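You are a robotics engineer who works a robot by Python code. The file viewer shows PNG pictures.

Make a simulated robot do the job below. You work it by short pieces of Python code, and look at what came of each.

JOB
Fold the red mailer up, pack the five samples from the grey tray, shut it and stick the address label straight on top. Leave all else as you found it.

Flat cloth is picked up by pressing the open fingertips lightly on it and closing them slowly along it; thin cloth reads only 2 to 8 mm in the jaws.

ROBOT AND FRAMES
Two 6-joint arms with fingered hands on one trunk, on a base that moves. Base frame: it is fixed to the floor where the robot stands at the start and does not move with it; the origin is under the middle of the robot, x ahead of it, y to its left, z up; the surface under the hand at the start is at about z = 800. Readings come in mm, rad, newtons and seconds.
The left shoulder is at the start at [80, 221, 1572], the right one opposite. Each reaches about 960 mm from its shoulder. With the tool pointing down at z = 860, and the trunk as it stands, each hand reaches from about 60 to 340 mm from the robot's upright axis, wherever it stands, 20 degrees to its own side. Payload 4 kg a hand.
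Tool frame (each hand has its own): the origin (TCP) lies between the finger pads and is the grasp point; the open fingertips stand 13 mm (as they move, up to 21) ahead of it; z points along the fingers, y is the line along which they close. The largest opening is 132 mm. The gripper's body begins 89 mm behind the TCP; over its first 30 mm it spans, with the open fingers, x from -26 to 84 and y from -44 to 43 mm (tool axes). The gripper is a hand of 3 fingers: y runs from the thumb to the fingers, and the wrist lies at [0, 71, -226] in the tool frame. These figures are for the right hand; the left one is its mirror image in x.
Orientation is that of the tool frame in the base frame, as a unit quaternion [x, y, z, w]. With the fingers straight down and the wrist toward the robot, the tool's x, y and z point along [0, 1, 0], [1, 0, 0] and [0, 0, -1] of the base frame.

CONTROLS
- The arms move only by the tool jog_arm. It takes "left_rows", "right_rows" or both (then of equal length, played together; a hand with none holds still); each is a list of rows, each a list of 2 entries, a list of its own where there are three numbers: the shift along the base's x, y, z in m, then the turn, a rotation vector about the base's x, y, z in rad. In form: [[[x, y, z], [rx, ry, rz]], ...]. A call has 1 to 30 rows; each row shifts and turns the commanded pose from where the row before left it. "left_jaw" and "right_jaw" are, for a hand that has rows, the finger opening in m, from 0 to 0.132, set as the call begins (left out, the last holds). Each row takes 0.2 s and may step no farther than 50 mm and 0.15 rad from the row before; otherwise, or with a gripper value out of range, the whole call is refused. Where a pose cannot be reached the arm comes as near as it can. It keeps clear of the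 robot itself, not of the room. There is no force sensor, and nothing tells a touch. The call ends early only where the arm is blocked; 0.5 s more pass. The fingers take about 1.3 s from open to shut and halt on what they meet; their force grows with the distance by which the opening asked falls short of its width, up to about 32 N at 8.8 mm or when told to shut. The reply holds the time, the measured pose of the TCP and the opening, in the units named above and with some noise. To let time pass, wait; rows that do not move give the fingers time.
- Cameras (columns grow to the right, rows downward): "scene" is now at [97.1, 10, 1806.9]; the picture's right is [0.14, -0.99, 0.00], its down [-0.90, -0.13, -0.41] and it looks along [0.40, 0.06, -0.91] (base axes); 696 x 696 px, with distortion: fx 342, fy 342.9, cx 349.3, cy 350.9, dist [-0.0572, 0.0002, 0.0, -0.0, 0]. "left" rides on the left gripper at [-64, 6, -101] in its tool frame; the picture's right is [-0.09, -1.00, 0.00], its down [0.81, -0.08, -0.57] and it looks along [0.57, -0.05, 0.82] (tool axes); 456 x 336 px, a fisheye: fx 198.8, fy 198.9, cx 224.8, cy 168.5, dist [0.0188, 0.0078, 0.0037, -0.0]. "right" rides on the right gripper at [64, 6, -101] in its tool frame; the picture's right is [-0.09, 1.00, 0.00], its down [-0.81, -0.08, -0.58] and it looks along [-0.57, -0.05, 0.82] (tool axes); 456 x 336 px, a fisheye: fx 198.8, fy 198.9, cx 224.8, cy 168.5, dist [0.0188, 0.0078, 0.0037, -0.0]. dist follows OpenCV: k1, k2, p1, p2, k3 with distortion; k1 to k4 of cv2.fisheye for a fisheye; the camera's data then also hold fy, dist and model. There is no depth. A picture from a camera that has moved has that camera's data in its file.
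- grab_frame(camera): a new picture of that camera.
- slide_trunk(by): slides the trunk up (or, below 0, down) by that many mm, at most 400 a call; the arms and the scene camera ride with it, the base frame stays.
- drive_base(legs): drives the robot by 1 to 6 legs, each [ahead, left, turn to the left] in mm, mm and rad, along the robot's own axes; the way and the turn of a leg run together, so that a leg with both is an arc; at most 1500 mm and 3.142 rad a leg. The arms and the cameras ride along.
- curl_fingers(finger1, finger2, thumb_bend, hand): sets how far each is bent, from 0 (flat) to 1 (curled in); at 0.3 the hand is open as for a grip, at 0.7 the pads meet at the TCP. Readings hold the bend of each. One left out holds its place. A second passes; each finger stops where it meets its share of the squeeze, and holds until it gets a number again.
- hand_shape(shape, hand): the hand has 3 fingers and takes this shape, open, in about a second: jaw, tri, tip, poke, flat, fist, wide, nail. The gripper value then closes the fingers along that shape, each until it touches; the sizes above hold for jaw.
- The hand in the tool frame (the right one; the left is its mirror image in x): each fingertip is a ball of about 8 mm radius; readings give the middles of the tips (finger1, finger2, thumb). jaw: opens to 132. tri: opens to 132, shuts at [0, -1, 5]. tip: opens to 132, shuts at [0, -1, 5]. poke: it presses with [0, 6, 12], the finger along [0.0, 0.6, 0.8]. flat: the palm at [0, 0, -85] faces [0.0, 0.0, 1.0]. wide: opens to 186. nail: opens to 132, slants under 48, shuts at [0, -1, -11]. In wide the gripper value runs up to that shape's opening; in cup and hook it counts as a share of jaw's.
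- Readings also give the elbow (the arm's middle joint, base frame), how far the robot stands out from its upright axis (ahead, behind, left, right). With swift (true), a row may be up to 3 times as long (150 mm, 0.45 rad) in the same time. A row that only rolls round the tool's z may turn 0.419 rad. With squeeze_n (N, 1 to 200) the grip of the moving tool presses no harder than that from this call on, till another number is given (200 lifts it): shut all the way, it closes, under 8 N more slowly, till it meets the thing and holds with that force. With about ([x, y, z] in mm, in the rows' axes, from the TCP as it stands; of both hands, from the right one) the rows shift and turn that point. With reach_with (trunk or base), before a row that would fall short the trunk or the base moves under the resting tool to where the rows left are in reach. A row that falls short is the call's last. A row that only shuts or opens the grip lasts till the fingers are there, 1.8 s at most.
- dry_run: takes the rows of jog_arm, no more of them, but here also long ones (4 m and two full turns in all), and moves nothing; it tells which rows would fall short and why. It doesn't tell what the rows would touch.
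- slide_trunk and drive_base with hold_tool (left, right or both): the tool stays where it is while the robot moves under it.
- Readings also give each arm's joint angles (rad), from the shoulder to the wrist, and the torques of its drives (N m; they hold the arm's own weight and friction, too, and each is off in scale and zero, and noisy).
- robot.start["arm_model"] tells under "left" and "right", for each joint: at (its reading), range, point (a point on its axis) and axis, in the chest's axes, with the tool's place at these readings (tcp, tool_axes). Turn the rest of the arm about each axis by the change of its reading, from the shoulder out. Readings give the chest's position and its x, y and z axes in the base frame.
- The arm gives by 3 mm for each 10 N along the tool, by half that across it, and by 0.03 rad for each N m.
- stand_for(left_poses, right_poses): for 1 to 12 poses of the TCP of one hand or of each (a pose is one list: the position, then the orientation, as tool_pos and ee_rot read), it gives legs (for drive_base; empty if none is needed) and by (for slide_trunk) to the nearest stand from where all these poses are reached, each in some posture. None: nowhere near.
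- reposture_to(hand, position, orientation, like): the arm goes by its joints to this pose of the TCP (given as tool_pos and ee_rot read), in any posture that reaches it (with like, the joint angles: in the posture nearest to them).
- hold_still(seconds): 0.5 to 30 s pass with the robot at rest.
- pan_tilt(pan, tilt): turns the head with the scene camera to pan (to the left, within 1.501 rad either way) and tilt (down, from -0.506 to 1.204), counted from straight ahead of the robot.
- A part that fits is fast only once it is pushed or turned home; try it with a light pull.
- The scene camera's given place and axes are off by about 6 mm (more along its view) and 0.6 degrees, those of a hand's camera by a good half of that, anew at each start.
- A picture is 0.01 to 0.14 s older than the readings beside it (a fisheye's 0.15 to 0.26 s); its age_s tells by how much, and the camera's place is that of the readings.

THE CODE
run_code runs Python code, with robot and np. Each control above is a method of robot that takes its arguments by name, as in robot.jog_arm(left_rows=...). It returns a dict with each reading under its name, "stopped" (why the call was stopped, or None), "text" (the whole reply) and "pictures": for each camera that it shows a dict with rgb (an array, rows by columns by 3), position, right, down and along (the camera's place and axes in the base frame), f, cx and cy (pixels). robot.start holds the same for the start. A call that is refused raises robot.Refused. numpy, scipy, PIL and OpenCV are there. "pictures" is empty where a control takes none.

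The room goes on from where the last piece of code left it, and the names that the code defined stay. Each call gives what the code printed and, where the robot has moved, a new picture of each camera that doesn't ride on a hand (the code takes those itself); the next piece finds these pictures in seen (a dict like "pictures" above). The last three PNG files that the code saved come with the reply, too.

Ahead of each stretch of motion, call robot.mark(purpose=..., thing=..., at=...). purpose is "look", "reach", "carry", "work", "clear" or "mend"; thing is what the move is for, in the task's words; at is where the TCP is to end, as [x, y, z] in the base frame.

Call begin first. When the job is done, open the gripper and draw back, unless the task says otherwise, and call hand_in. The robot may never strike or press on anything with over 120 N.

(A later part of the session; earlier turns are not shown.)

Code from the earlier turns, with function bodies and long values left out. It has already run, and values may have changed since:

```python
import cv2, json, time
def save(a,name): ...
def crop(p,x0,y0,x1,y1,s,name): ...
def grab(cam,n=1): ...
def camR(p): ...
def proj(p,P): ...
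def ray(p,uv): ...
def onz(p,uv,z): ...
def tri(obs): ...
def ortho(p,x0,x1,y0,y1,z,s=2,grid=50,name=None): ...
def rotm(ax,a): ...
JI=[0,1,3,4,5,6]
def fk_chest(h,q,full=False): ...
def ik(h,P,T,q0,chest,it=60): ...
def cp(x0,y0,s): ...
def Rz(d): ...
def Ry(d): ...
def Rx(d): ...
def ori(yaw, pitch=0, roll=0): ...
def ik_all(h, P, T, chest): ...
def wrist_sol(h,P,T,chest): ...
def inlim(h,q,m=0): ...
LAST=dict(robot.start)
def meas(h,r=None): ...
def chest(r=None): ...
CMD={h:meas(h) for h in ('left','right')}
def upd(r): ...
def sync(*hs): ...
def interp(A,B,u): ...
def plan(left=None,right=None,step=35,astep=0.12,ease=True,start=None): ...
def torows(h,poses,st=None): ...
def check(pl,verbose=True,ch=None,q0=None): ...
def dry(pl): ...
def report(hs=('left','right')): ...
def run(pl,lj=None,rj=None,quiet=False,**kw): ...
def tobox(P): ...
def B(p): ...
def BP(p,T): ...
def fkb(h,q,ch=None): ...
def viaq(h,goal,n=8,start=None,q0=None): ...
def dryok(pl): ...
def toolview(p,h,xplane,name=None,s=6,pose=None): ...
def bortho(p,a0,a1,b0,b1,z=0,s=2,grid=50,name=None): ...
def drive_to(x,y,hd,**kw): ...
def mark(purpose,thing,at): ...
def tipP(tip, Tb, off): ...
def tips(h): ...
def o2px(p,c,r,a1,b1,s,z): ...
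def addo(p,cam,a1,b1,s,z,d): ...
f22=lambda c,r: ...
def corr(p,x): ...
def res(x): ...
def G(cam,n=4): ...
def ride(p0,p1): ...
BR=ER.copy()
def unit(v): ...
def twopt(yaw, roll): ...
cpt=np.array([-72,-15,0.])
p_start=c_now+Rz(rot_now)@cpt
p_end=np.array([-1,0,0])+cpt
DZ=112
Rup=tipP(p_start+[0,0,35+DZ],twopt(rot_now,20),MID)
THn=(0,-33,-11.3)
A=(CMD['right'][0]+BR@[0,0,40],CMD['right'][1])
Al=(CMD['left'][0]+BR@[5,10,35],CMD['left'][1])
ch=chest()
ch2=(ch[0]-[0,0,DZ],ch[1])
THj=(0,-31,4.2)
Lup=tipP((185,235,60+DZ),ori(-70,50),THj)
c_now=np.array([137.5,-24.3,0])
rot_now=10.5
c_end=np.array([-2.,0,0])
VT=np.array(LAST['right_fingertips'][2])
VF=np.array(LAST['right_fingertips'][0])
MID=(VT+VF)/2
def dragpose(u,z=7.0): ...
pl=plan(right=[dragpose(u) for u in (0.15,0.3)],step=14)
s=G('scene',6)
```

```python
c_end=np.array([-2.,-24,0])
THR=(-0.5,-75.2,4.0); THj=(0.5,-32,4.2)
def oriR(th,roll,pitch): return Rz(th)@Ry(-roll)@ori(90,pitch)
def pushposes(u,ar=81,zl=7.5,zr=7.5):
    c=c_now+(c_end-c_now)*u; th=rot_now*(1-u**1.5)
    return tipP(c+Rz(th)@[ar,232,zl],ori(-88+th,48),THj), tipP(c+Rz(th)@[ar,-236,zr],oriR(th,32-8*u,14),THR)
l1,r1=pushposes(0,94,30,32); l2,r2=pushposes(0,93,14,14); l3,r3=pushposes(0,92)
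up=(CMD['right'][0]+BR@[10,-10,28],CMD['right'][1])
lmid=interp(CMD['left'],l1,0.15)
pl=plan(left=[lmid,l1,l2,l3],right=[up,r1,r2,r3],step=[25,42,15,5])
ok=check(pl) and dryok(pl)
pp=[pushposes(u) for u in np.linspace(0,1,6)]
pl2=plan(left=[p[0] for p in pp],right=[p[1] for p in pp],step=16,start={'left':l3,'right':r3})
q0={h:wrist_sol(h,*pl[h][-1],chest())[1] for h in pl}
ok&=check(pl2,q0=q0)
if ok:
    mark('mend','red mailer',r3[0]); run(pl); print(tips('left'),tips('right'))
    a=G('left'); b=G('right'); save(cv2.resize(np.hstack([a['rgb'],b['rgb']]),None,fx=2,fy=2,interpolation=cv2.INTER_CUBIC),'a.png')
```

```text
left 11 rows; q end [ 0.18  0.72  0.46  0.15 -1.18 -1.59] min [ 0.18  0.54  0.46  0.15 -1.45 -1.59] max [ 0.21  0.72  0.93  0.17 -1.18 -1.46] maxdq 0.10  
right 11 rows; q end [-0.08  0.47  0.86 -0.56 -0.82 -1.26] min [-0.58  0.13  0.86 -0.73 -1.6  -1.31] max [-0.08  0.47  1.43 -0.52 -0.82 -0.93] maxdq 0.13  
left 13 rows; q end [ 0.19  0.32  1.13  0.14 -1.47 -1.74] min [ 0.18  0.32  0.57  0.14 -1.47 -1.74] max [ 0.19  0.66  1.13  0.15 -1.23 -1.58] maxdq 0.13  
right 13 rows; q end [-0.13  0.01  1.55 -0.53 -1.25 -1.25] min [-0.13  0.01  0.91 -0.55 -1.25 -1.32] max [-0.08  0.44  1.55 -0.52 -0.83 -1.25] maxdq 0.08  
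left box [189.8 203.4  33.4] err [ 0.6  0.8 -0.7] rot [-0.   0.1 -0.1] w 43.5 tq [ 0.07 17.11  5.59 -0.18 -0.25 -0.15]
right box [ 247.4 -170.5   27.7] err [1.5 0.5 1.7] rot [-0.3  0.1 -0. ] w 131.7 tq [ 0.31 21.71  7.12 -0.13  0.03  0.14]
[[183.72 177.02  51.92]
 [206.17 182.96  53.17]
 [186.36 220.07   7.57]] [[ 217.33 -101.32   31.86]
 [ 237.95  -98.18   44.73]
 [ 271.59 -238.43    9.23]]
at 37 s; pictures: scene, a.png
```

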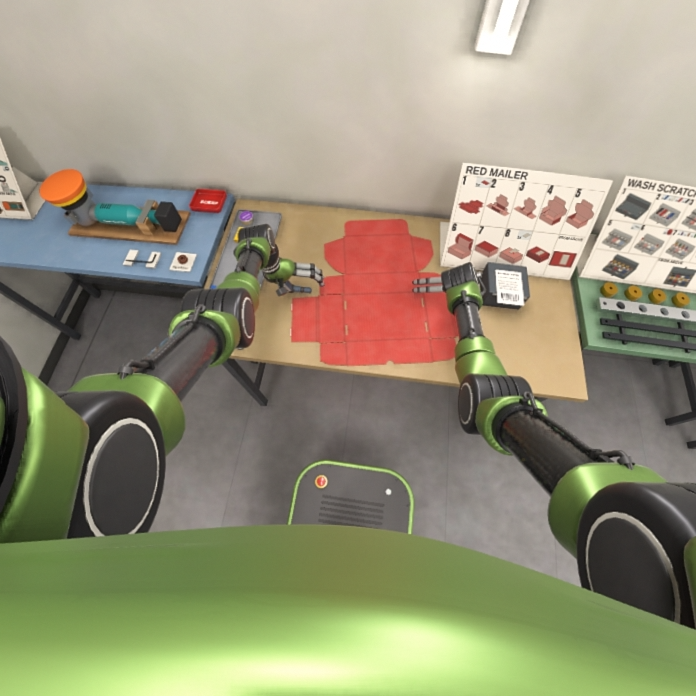

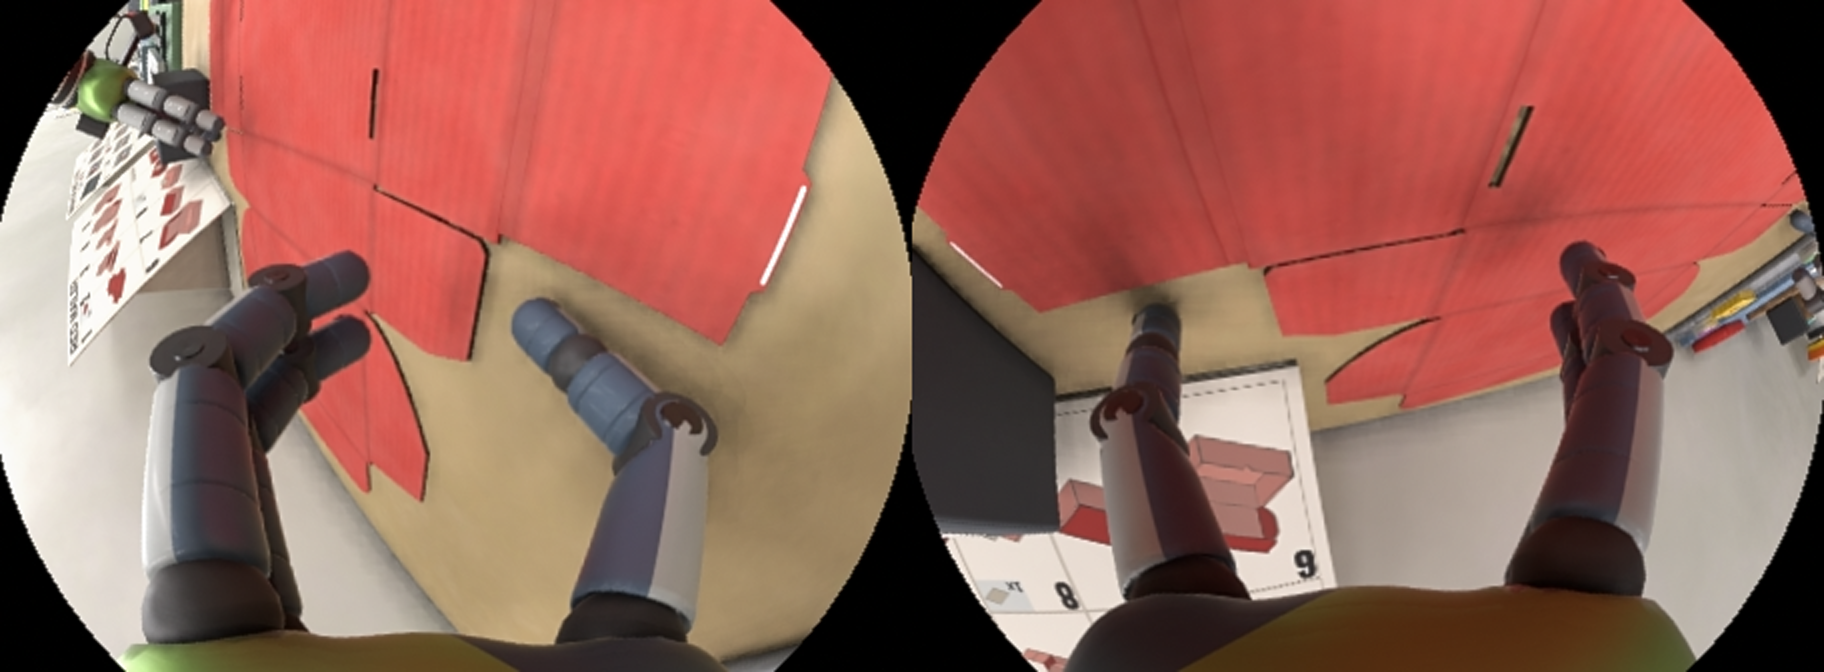

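```python
def redc(p):
    im=bortho(p,300,520,-250,250,2,1,grid=0).astype(int); m=(im[...,0]-im[...,1]>80)&(im[...,0]>150); return m.sum()
n0=redc(G('scene',2))
pp=[pushposes(u,81,6.2,7.3) for u in (0,0.15,0.3)]
pl=plan(left=[p[0] for p in pp],right=[p[1] for p in pp],step=[8,12,16])
mark('carry','red mailer',pushposes(1)[1][0]); run(pl); print(tips('left')[2],tips('right')[2])
n1=redc(G('scene',2)); print(n0,n1)
s=G('scene',6); bortho(s,-180,500,-340,400,2,1.7,name='a.png');
```

```text
left box [145.3 199.7  34.3] err [2.1 0.3 1.5] rot [-0.2 -0.3  0.3] w 44.7 tq [ 0.19 13.82  5.46 -0.34 -0.33 -0.23]
right box [ 191.3 -176.5   28.7] err [ 1.8 -0.9  2.5] rot [-0.2 -0.4  0.2] w 131.7 tq [ 1.98 13.57  6.69  0.17 -0.6  -0.03]
[142.5  216.37   8.41] [ 213.01 -245.17    9.86]
63070 51342
at 39 s; pictures: scene, a.png
```

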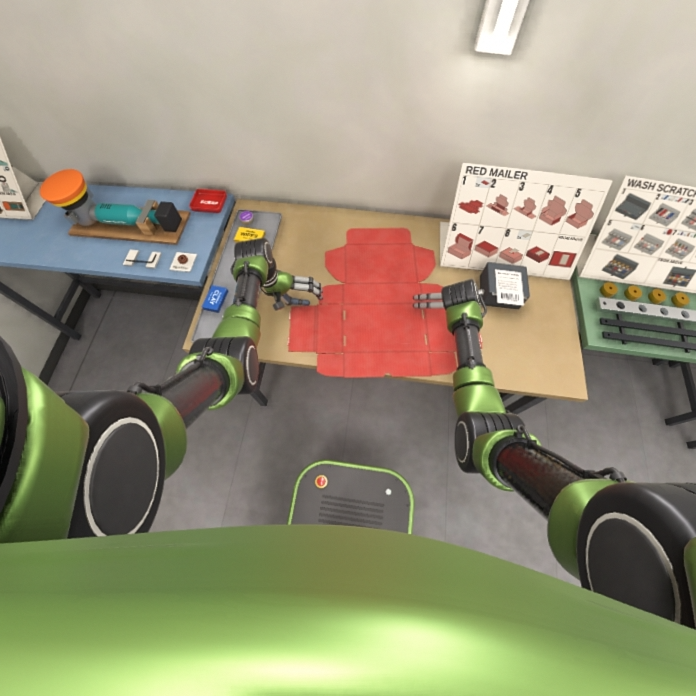

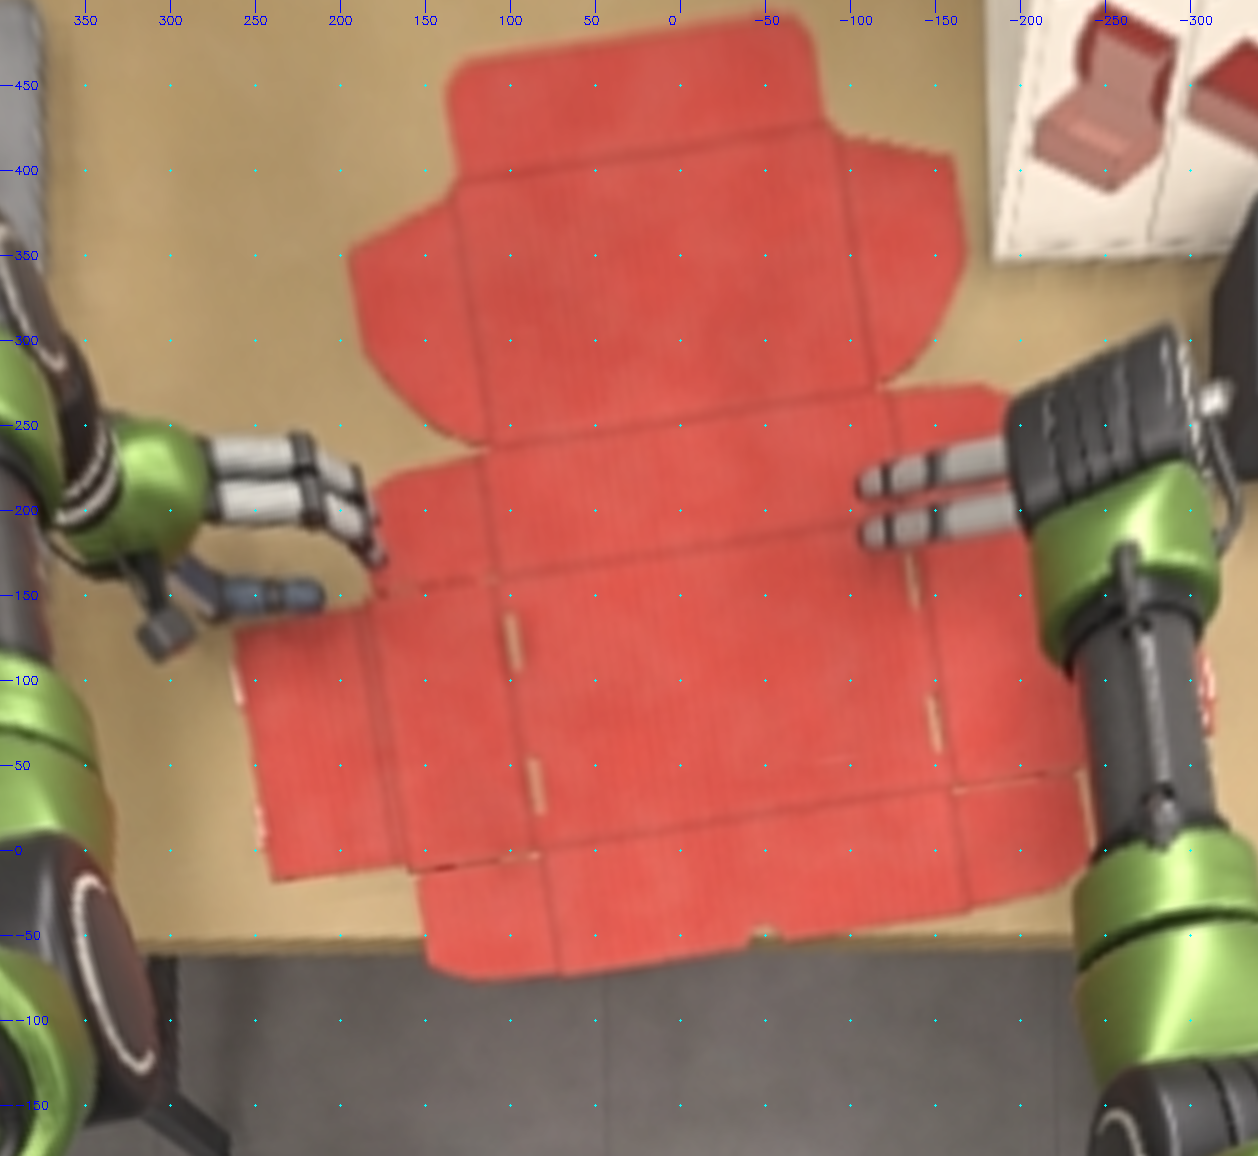

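```python
c_end=np.array([-4.,-25,0])
pp=[pushposes(u,81,6.5,7.8) for u in (0.45,0.6,0.75,0.9,1)]
pl=plan(left=[p[0] for p in pp],right=[p[1] for p in pp],step=20)
run(pl); print(tips('left')[2],tips('right')[2])
s=G('scene',6); bortho(s,-200,420,-340,400,2,1.7,name='a.png');
```

```text
left box [ 77.7 188.7  35.3] err [0.6 0.  2.2] rot [-0.2 -0.2 -0.1] w 45.0 tq [-0.49 11.64  5.04 -0.17 -0.31 -0.28]
right box [  67.9 -189.8   30.3] err [ 0.3 -0.8  2.5] rot [0.  0.2 0.2] w 131.6 tq [ 0.9   8.24  8.19 -0.12 -0.25  0.05]
[ 77.35 206.52   9.25] [  76.76 -260.88   10.13]
at 41 s; pictures: scene, a.png
```

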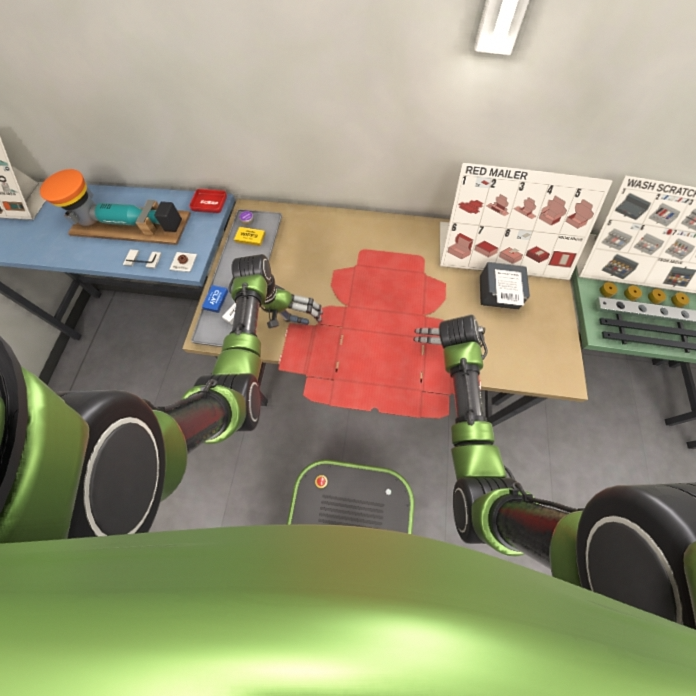

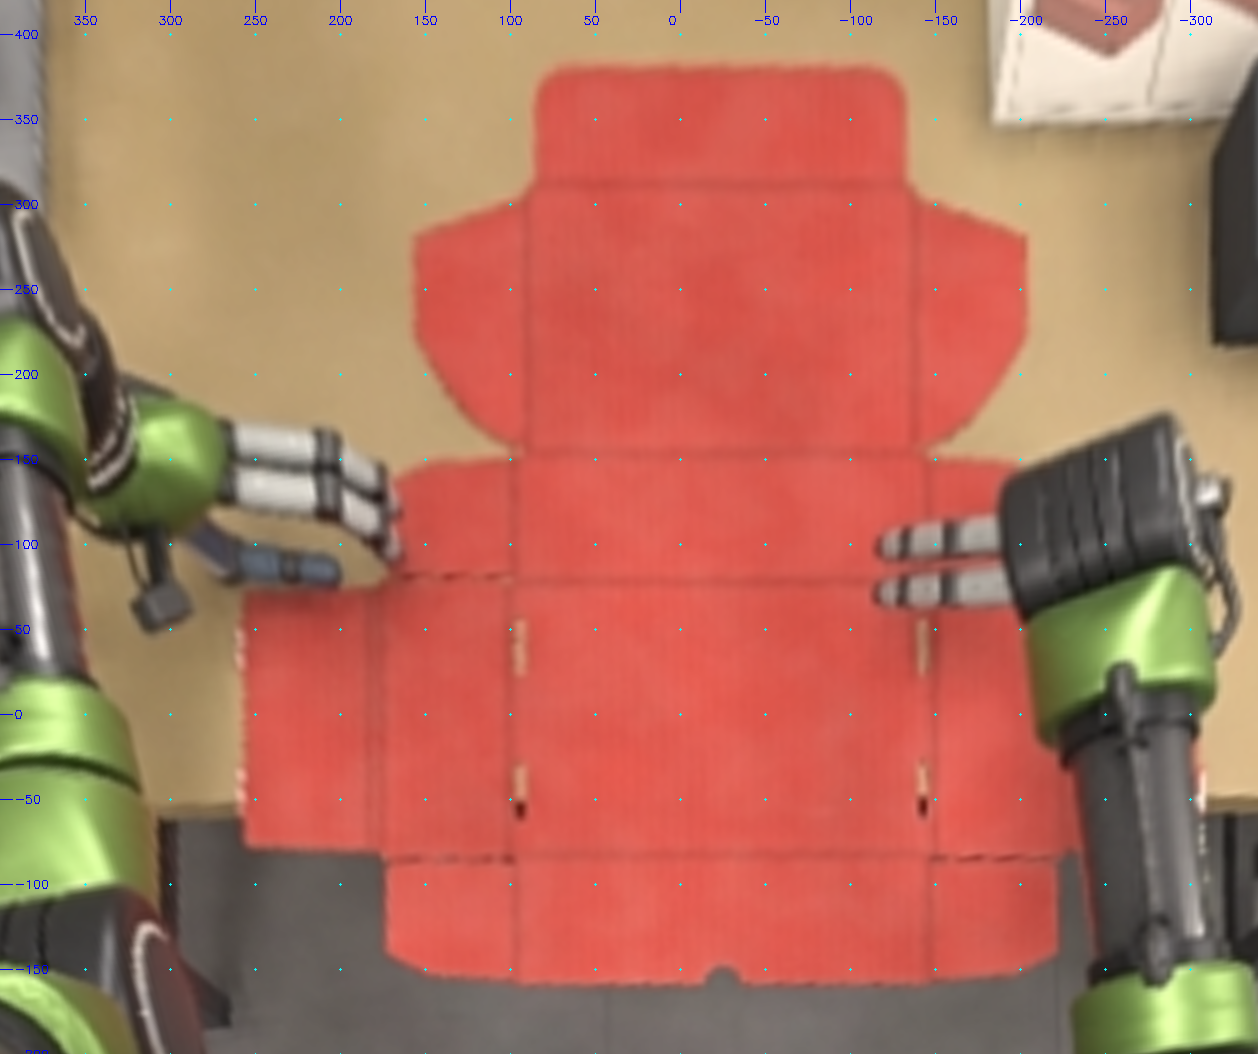

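```python
BO=B((-2.5,-24.5,0)); EDGE=-48.5
def H4(R=np.eye(3),t=(0,0,0)):
    M=np.eye(4); M[:3,:3]=R; M[:3,3]=t; return M
def hinge(pt,ax,deg):
    R=rotm(ax,np.radians(deg)); pt=np.array(pt,float); return H4(R,pt-R@pt)
def ap(M,P): return np.asarray(P,float)@M[:3,:3].T+M[:3,3]
HZ=1.5
def frames(g):
    f=lambda k:g.get(k,0.)
    F={'base':H4(Rz(f('yaw')),(f('da'),f('db'),f('dz')))@hinge((EDGE,0,0),(0,-1,0),f('tilt'))}
    F['front']=F['base']@hinge((-80,0,HZ),(0,1,0),f('front'))
    F['back']=F['base']@hinge((80,0,HZ),(0,-1,0),f('back'))
    F['lid']=F['back']@hinge((156,0,HZ),(0,-1,0),f('lid'))
    F['tuck']=F['lid']@hinge((313.5,0,HZ),(0,-1,0),f('tuck'))
    for s,n in ((1,'L'),(-1,'R')):
        F['ef'+n]=F['front']@hinge((0,121*s,HZ),(s,0,0),f('ef'+n))
        F['eb'+n]=F['back']@hinge((0,121*s,HZ),(s,0,0),f('eb'+n))
        F['dust'+n]=F['lid']@hinge((0,114*s,HZ),(s,0,0),f('dust'+n))
        F['out'+n]=F['base']@hinge((0,124.5*s,HZ),(s,0,0),f('out'+n))
        F['strip'+n]=F['out'+n]@hinge((0,199*s,HZ),(s,0,0),f('strip'+n))
        F['in'+n]=F['strip'+n]@hinge((0,208*s,HZ),(s,0,0),f('in'+n))
    return F
POLY={'base':[(-80,-124.5),(80,-124.5),(80,124.5),(-80,124.5)],'front':[(-155,-121),(-80,-121),(-80,121),(-155,121)],
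'back':[(80,-121),(156,-121),(156,121),(80,121)],'lid':[(156,-114),(313.5,-114),(313.5,114),(156,114)],
'tuck':[(313.5,-109),(368,-109),(379,-103),(384,-90),(384,90),(379,103),(368,109),(313.5,109)]}
for s,n in ((1,'L'),(-1,'R')):
    POLY['ef'+n]=[(a,b*s) for a,b in [(-83,121),(-83,197),(-136,197),(-150,172),(-153,121)]]
    POLY['eb'+n]=[(a,b*s) for a,b in [(83,121),(83,197),(136,197),(150,172),(153,121)]]
    POLY['dust'+n]=[(a,b*s) for a,b in [(158,114),(163,128),(178,149),(200,167),(226,180),(283,180),(305,114)]]
    POLY['out'+n]=[(a,b*s) for a,b in [(-80,124.5),(80,124.5),(80,199),(-80,199)]]
    POLY['strip'+n]=[(a,b*s) for a,b in [(-77,199),(77,199),(77,208),(-77,208)]]
    POLY['in'+n]=[(a,b*s) for a,b in [(-77,208),(77,208),(74.5,281),(-74.5,281)]]
P3={k:np.array([(a,b,HZ) for a,b in v],float) for k,v in POLY.items()}
def overlay(p,g,box=None,s=3,name=None,only=None,col=(255,255,0)):
    x0,y0,x1,y1=box or (0,0,p['rgb'].shape[1],p['rgb'].shape[0])
    im=cv2.resize(p['rgb'][y0:y1,x0:x1],None,fx=s,fy=s,interpolation=cv2.INTER_CUBIC); F=frames(g)
    for k,V in P3.items():
        if only and k not in only: continue
        W=B(ap(F[k],V))
        for i in range(len(W)):
            n=max(2,int(np.linalg.norm(W[i]-W[i-1])/4)); L=np.linspace(W[i-1],W[i],n)
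            ok=(L-p['position'])@p['along']>(5 if p['model']!='fisheye' else -30)
            uv=(proj(p,L[ok])-[x0,y0]+.5)*s-.5
            for u in uv:
                if abs(u).max()<1e4: cv2.circle(im,(int(round(u[0])),int(round(u[1]))),1,col,-1)
    if name: save(im,name)
    return im
def pdist(Q,k,F):
    # distance of points Q (box frame) to panel k
    L=ap(np.linalg.inv(F[k]),Q); V=np.array(POLY[k],float); E=np.roll(V,-1,0)-V
    d=L[:,None,:2]-V[None]; t=np.clip((d*E).sum(-1)/(E*E).sum(-1),0,1); dd=np.linalg.norm(d-t[...,None]*E,axis=-1).min(1)
    cr=E[None,:,0]*d[...,1]-E[None,:,1]*d[...,0]; ins=(cr>=0).all(1)|(cr<=0).all(1)
    return np.hypot(np.where(ins,0,dd),L[:,2]-HZ)-1.5
def handtips(w,nail=False):
    y=8+w/2; z=4.5
    if nail and w<=48: z=-11
    return [(12,y,z),(-12,y,z),(0,-y-0.7,z)]
def handmodel(h,w,nail=False,tp=None):
    S=[]; lab=[]
    for i,t in enumerate(tp if tp is not None else handtips(w,nail)):
        sg=-1 if i==2 else 1; x=t[0]*(-1 if (h=='left' and tp is None) else 1); K=np.array([30.,-90]); T_=np.array([t[1]*sg,t[2]]); D=np.linalg.norm(T_-K); L1,L2=57,51.5
        l=(D*D+L1*L1-L2*L2)/(2*D); hh=np.sqrt(max(L1*L1-l*l,0)); e=(T_-K)/D; Pp=K+e*l+np.array([e[1],-e[0]])*hh
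        nm=['f1','f2','th'][i]
        for u in np.linspace(0,1,6):
            q=T_+(Pp-T_)*u; S.append((x,q[0]*sg,q[1],8+3*u)); lab.append(nm+('tip' if u<0.3 else 'mid'))
        for u in np.linspace(0.2,1,5):
            q=Pp+(K-Pp)*u; S.append((x*1.15,q[0]*sg,q[1],11.5)); lab.append(nm+'prox')
    m=-1 if h=='left' else 1
    for c,n in [((0,-20,-111,28),'palm'),((0,18,-111,28),'palm'),((0,0,-135,38),'palm'),((0,25,-171,36),'stub'),((0,48,-198,40),'stub'),((0,71,-226,58),'wrist'),((66*m,6,-106,17),'cam'),((50*m,6,-128,12),'cam')]:
        S.append(c); lab.append(n)
    return np.array(S,float),np.array(lab)
def handbox(h,pose,w,nail=False,tp=None):
    S,lab=handmodel(h,w,nail,tp); return tobox(S[:,:3]@pose[1].T+pose[0]),S[:,3],lab
def clear(h,pose,w,g,nail=False,skip=(),tp=None,n=4,panels=None):
    Q,r,lab=handbox(h,pose,w,nail,tp); F=frames(g); out={}
    keep=np.array([l not in skip for l in lab])
    for k in (panels or POLY):
        d=np.where(keep,pdist(Q,k,F)-r,999); i=d.argmin(); out[k+'/'+lab[i]]=d[i]
    ed=np.maximum(EDGE-Q[:,0],0); d=np.where(keep,np.hypot(ed,np.maximum(Q[:,2],0))-r,999); i=d.argmin(); out['table/'+lab[i]]=d[i]
    return [(k,round(float(v),1)) for k,v in sorted(out.items(),key=lambda kv:kv[1])[:n]]
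def handsgap(pl_,wl,pr_,wr,nl=False,nr=True):
    A,ra,la=handbox('left',pl_,wl,nl); Bq,rb,lb=handbox('right',pr_,wr,nr)
    D=np.linalg.norm(A[:,None]-Bq[None],axis=-1)-ra[:,None]-rb[None]; i,j=np.unravel_index(D.argmin(),D.shape); return round(float(D[i,j])),str(la[i]),str(lb[j])
def qof(h,pose):
    so=wrist_sol(h,*pose,chest())
    return None if not so else so[1]
# candidates for the left hand's push on the lid
def lidpose(th,roll,yaw,pitch,s=112,b=100,g0={}):
    F=frames({**g0,'back':th}); tip=ap(F['lid'],(80+s,b,-8.5)); return tipP(tip,Ry(-roll)@ori(yaw,pitch),THj)
hold=tipP((-10,-15,7),twopt(0,35),MID)
for th in (15,30,50,70,90,105,120,130):
    best=[]
    for roll in range(max(0,th-75),th+11,10):
        for yaw in (-105,-90,-75,-60,-45):
            for pitch in range(50,111,10):
                po=lidpose(th,roll,yaw,pitch); q=qof('left',po)
                if q is None or not inlim('left',q,0.1) or q[6]>0 or q[3]<0.3: continue
                c=clear('left',po,45,{'back':th},skip=('thtip',),n=1)[0]; best.append((c[1],c[0],roll,yaw,pitch,q[JI].round(2).tolist(),handsgap(po,45,hold,132)))
    best.sort(reverse=True); print(th,len(best),clear('right',hold,132,{'back':th},panels=['lid','back','tuck','dustR'],n=1))
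    for b_ in best[:4]: print('    ',b_)
```

```text
15 43 [('table/thtip', -1.9)]
     (-0.7, 'dustL/thprox', 0, -60, 70, [0.03, 0.43, 0.83, 0.53, -1.06, -1.29], (113, 'cam', 'f2tip'))
     (-2.4, 'dustL/thprox', 10, -75, 70, [0.06, 0.53, 0.63, 0.65, -0.98, -1.74], (126, 'cam', 'f2tip'))
     (-2.8, 'ebL/thprox', 20, -60, 60, [-0.03, 0.27, 1.05, 0.39, -0.82, -1.27], (84, 'cam', 'f2tip'))
     (-2.9, 'table/thmid', 20, -75, 70, [0.07, 0.44, 0.73, 0.74, -0.86, -1.88], (115, 'cam', 'f2tip'))
30 95 [('table/thtip', -1.9)]
     (5.6, 'dustL/thprox', 30, -75, 80, [0.13, 0.42, 0.68, 1.14, -0.85, -2.33], (119, 'cam', 'f2tip'))
     (3.7, 'dustL/thprox', 20, -75, 80, [0.12, 0.45, 0.69, 0.97, -0.94, -2.07], (125, 'cam', 'f2tip'))
     (1.9, 'dustL/thprox', 10, -75, 80, [0.12, 0.51, 0.64, 0.85, -1.05, -1.89], (134, 'cam', 'f2tip'))
     (1.0, 'dustL/thprox', 40, -75, 70, [0.07, 0.26, 0.95, 1.02, -0.67, -2.23], (105, 'cam', 'f2tip'))
50 155 [('table/thtip', -1.9)]
     (8.7, 'dustL/thmid', 40, -90, 90, [0.17, 0.55, 0.51, 1.23, -1.07, -2.74], (130, 'f1tip', 'f2mid'))
     (8.2, 'dustL/thmid', 30, -90, 90, [0.17, 0.6, 0.44, 1.13, -1.11, -2.57], (140, 'f1tip', 'f2mid'))
     (6.6, 'dustL/thmid', 30, -75, 90, [0.17, 0.41, 0.68, 1.29, -1.01, -2.44], (124, 'cam', 'f2tip'))
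     (5.6, 'dustL/thprox', 50, -75, 80, [0.14, 0.26, 0.88, 1.46, -0.8, -2.74], (111, 'cam', 'f2tip'))
70 186 [('table/thtip', -1.9)]
     (9.9, 'dustL/thmid', 40, -90, 100, [0.2, 0.59, 0.39, 1.31, -1.24, -2.85], (122, 'f1tip', 'f2mid'))
     (8.6, 'dustL/thmid', 30, -90, 100, [0.2, 0.63, 0.34, 1.23, -1.26, -2.69], (132, 'f1tip', 'f2mid'))
     (8.2, 'dustL/thmid', 50, -90, 90, [0.19, 0.31, 0.93, 1.25, -1.1, -2.74], (108, 'f1tip', 'f2mid'))
     (7.4, 'dustL/thmid', 40, -90, 90, [0.19, 0.34, 0.93, 1.13, -1.16, -2.53], (118, 'f1tip', 'f2mid'))
90 162 [('table/thtip', -1.9)]
     (7.8, 'dustL/thmid', 45, -90, 100, [0.22, 0.34, 0.85, 1.29, -1.29, -2.74], (101, 'f1tip', 'f2mid'))
     (6.9, 'dustL/thmid', 55, -90, 90, [0.21, 0.17, 1.14, 1.27, -1.11, -2.77], (86, 'f1tip', 'f2mid'))
     (5.7, 'dustL/thmid', 45, -90, 90, [0.2, 0.19, 1.16, 1.15, -1.17, -2.55], (95, 'f1tip', 'f2prox'))
     (4.9, 'dustL/palm', 55, -105, 90, [0.18, 0.22, 1.22, 1.02, -1.22, -2.71], (88, 'f1tip', 'f2mid'))
105 117 [('table/thtip', -1.9)]
     (5.7, 'dustL/thmid', 60, -90, 90, [0.23, 0.08, 1.22, 1.33, -1.11, -2.87], (69, 'f1tip', 'f2prox'))
     (4.4, 'dustL/thmid', 50, -90, 90, [0.22, 0.09, 1.25, 1.2, -1.16, -2.64], (77, 'f1tip', 'f2prox'))
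     (1.9, 'ebL/thprox', 50, -75, 100, [0.24, 0.19, 0.88, 1.59, -1.22, -2.9], (80, 'f1tip', 'f2prox'))
     (1.0, 'dustL/f2prox', 50, -90, 100, [0.24, 0.23, 0.99, 1.32, -1.3, -2.8], (84, 'f1tip', 'f2prox'))
120 62 [('table/thtip', -1.9)]
     (-3.2, 'lid/f2tip', 55, -75, 90, [0.24, -0.02, 1.17, 1.56, -1.06, -2.87], (61, 'f1tip', 'f2prox'))
     (-3.9, 'lid/f2tip', 55, -90, 80, [0.2, -0.1, 1.49, 1.15, -0.98, -2.64], (54, 'f1mid', 'wrist'))
     (-5.4, 'dustL/f2prox', 55, -90, 90, [0.24, 0.01, 1.29, 1.27, -1.15, -2.78], (62, 'f1tip', 'f2prox'))
     (-6.8, 'dustL/palm', 65, -105, 80, [0.18, -0.1, 1.56, 1.04, -0.98, -2.82], (48, 'f1tip', 'f2prox'))
130 28 [('tuck/wrist', -26.0)]
     (-9.4, 'dustL/f2mid', 55, -105, 80, [0.17, -0.09, 1.58, 0.92, -1.09, -2.63], (46, 'f2mid', 'wrist'))
     (-9.4, 'dustL/f1prox', 55, -105, 90, [0.21, 0.02, 1.41, 1.03, -1.24, -2.74], (49, 'thtip', 'f2mid'))
     (-10.0, 'dustL/thprox', 65, -90, 70, [0.15, -0.25, 1.57, 1.28, -0.69, -2.85], (35, 'f2mid', 'wrist'))
     (-10.5, 'lid/f2mid', 55, -75, 80, [0.21, -0.17, 1.38, 1.46, -0.87, -2.76], (47, 'f1mid', 'wrist'))
at 41 s; pictures: none, as the robot has not moved
```

```python
TH10=(0,-13.6,4.3); THj=(0.5,-31.5,4.2)
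TRh=oriR(0,25,33)
rw=[tipP((66,-225,38),oriR(0,24,18),THR),tipP((-60,-60,40),TRh,TH10),tipP((-73,-40,18),TRh,TH10),tipP((-73,-40,4.5),TRh,TH10)]
TL1=ori(-68,60)
lw=[tipP((100,240,24),ori(-84,50),THj),tipP((175,228,26),ori(-70,58),THj),tipP((186,214,18),TL1,THj),tipP((190,205,14),TL1,THj)]
pl=plan(left=lw,right=rw,step=[25,40,15,4])
for P_ in pl['right'][2::2]: print(clear('right',P_,30,{},n=2))
print(clear('left',lw[-1],45,{'tilt':11,'back':-6}),clear('right',rw[-1],10,{'tilt':11}))
if check(pl) and dryok(pl):
    mark('work','red mailer',rw[-1][0]); run(pl,rj=10); print(tips('left')[2],tips('right'))
    a=G('left'); s=G('scene'); overlay(a,{'tilt':0},name='a.png'); overlay(s,{},(250,220,520,440),5,'b.png')
```

```text
[('outR/thtip', 37.7), ('table/thtip', 40.7)]
[('base/thtip', 29.7), ('table/thtip', 32.7)]
[('base/thtip', 19.2), ('table/thtip', 24.4)]
[('base/thtip', 1.3), ('front/thtip', 4.8)]
[('base/thtip', -6.1), ('front/thtip', 0.3)]
[('base/thtip', -8.7), ('front/thmid', -2.9)]
[('table/thmid', 2.8), ('dustL/f2tip', 20.4), ('ebL/f1tip', 46.2), ('lid/f1tip', 55.9)] [('base/thtip', -2.1), ('front/thtip', 1.7), ('table/thtip', 16.8), ('efR/thmid', 27.4)]
left 13 rows; q end [ 0.18  0.59  0.62  0.37 -1.17 -1.51] min [ 0.18  0.33  0.62  0.15 -1.48 -1.73] max [ 0.22  0.59  1.11  0.37 -1.17 -1.51] maxdq 0.08  
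right 13 rows; q end [-0.42 -0.32  1.79 -0.32 -1.13 -1.03] min [-0.42 -0.33  1.59 -0.51 -1.31 -1.33] max [-0.12 -0.01  1.88 -0.28 -1.13 -1.03] maxdq 0.09  
left box [194.6 195.9  46.1] err [0.5 2.3 2.7] rot [-0.2 -0.1  0.2] w 43.7 tq [-0.47 17.57  6.15  0.06 -0.02 -0.28]
right box [-76.9 -28.6  15.4] err [0.8 2.3 0.9] rot [ 0. -0.  0.] w 9.4 tq [0.62 3.04 8.89 0.   0.34 0.17]
[190.36 206.46  15.65] [[-94.18 -24.43  25.33]
 [-72.81 -23.87  35.56]
 [-77.66 -46.97  18.05]]
at 45 s; pictures: scene, a.png, b.png
```

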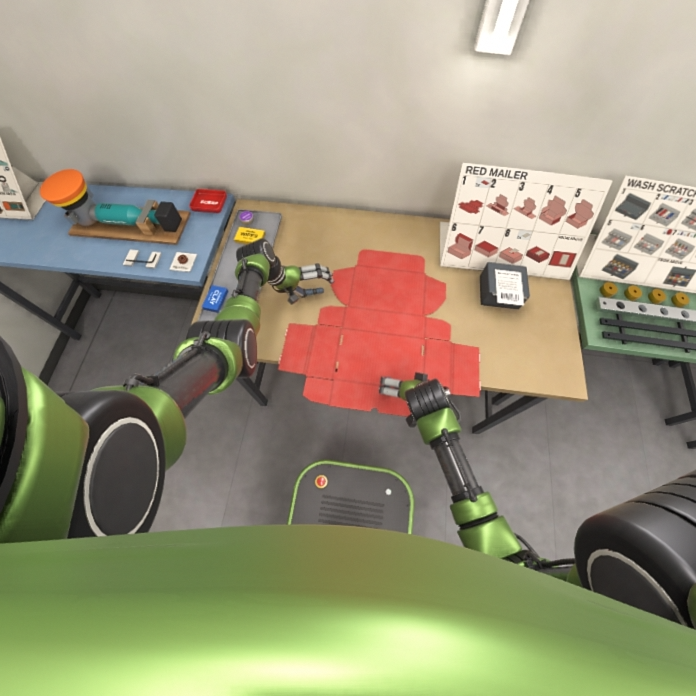

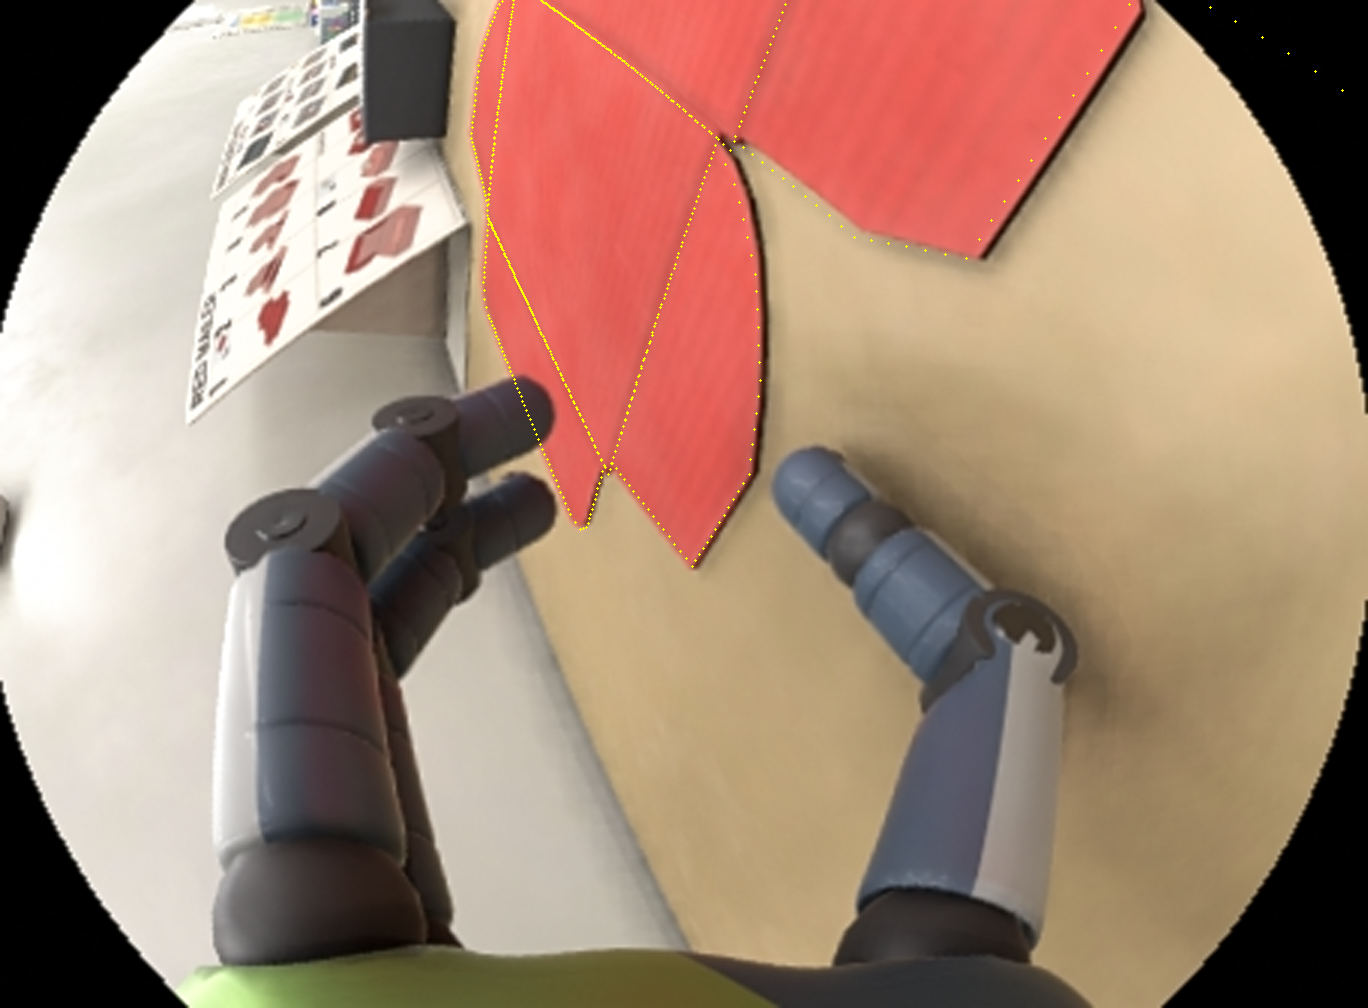

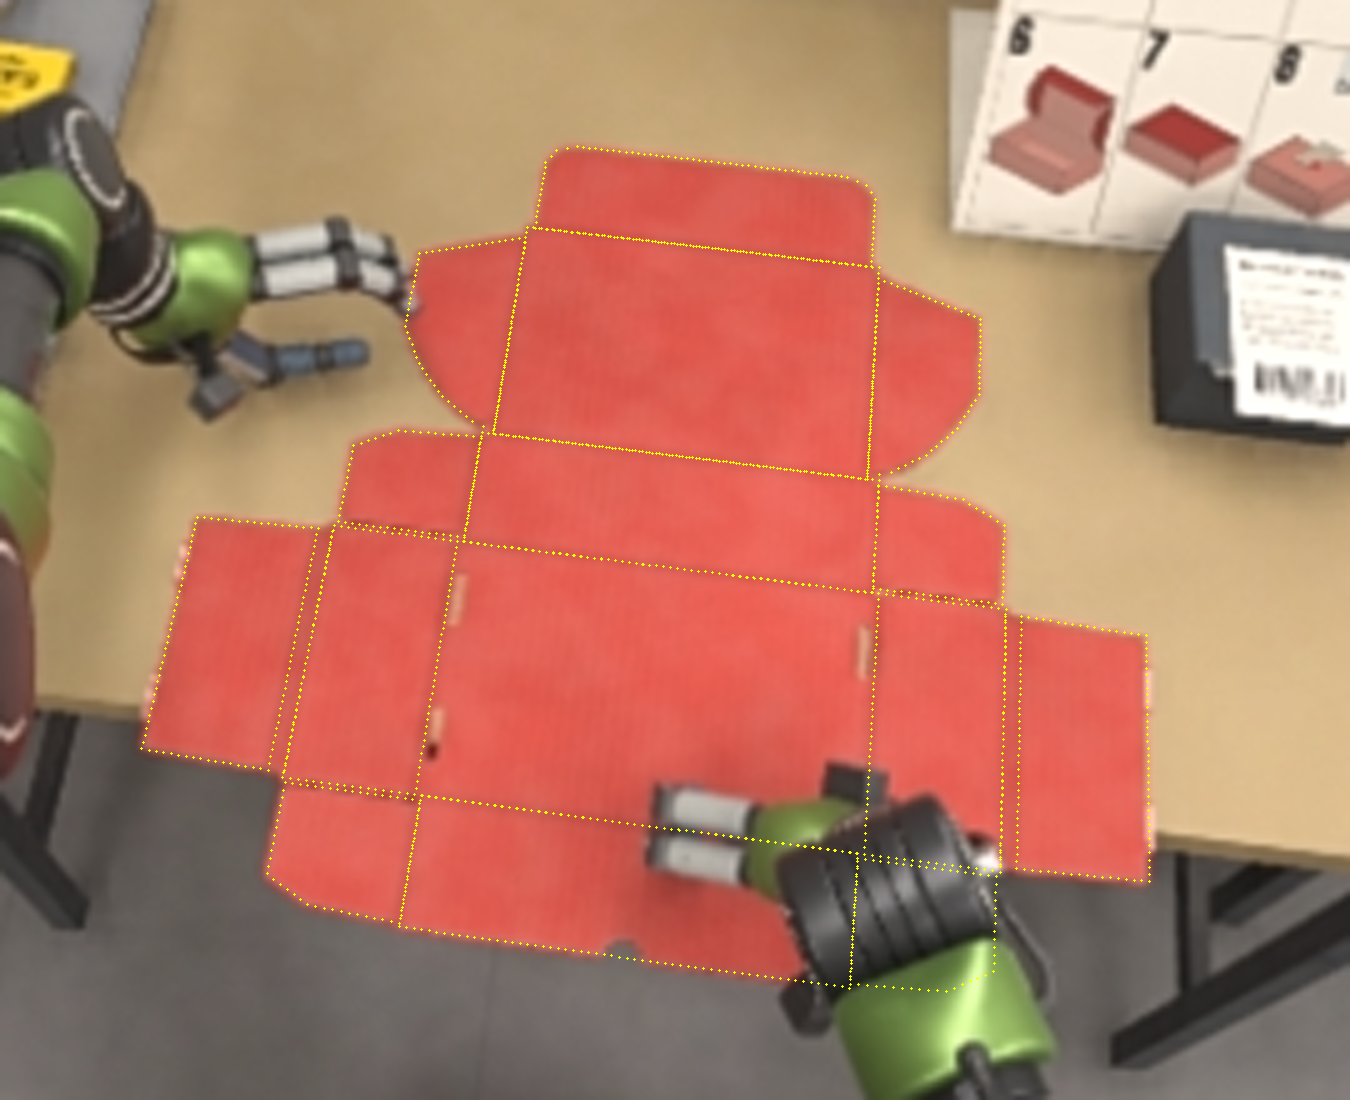

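```python
print(LAST['right_fingertips'])
TH10n=(0,-13.6,-11.3)
for pitch,roll in [(33,25),(26,20),(24,15),(20,15)]:
    po=tipP((-73,-40,5),oriR(0,roll,pitch),TH10n); print(pitch,roll,clear('right',po,10,{'tilt':11},nail=True,skip=('thtip',)))
TRh=oriR(0,20,26)
pl=plan(right=[tipP((-74,-42,12),TRh,TH10n),tipP((-73,-42,4.5),TRh,TH10n)],step=[6,3])
if check(pl):
    run(pl); print(tips('right'))
    a=G('left'); s=G('scene'); overlay(a,{'tilt':10},name='a.png'); overlay(s,{'tilt':10},(250,220,520,440),5,'b.png')
```

```text
[[11.5, 12.4, -11.4], [-12.2, 13.0, -11.3], [-0.4, -13.9, -12.3]]
33 25 [('base/thmid', -4.1), ('front/thmid', -0.7), ('table/thmid', 14.2), ('efR/thmid', 20.3)]
26 20 [('base/thmid', -0.2), ('front/thmid', 2.5), ('table/thmid', 17.2), ('efR/thmid', 22.4)]
24 15 [('base/thmid', 0.5), ('front/thmid', 3.2), ('table/f2tip', 16.1), ('efR/thmid', 23.6)]
20 15 [('base/thmid', 1.9), ('front/thmid', 4.3), ('table/f2tip', 14.5), ('efR/thmid', 25.8)]
right 6 rows; q end [-0.5  -0.23  1.71 -0.39 -1.31 -0.96] min [-0.5  -0.3   1.71 -0.39 -1.33 -1.01] max [-0.45 -0.23  1.78 -0.34 -1.19 -0.96] maxdq 0.10  
right box [-72.3 -23.4   2.9] err [-0.7  1.5  2.3] rot [-0.1  0.1 -0.2] w 10.3 tq [ 0.54  4.77  7.22 -0.41  0.18  0.16]
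[[-88.42 -17.13  13.72]
 [-66.19 -16.62  21.95]
 [-74.39 -40.18   8.84]]
at 47 s; pictures: scene, a.png, b.png
```

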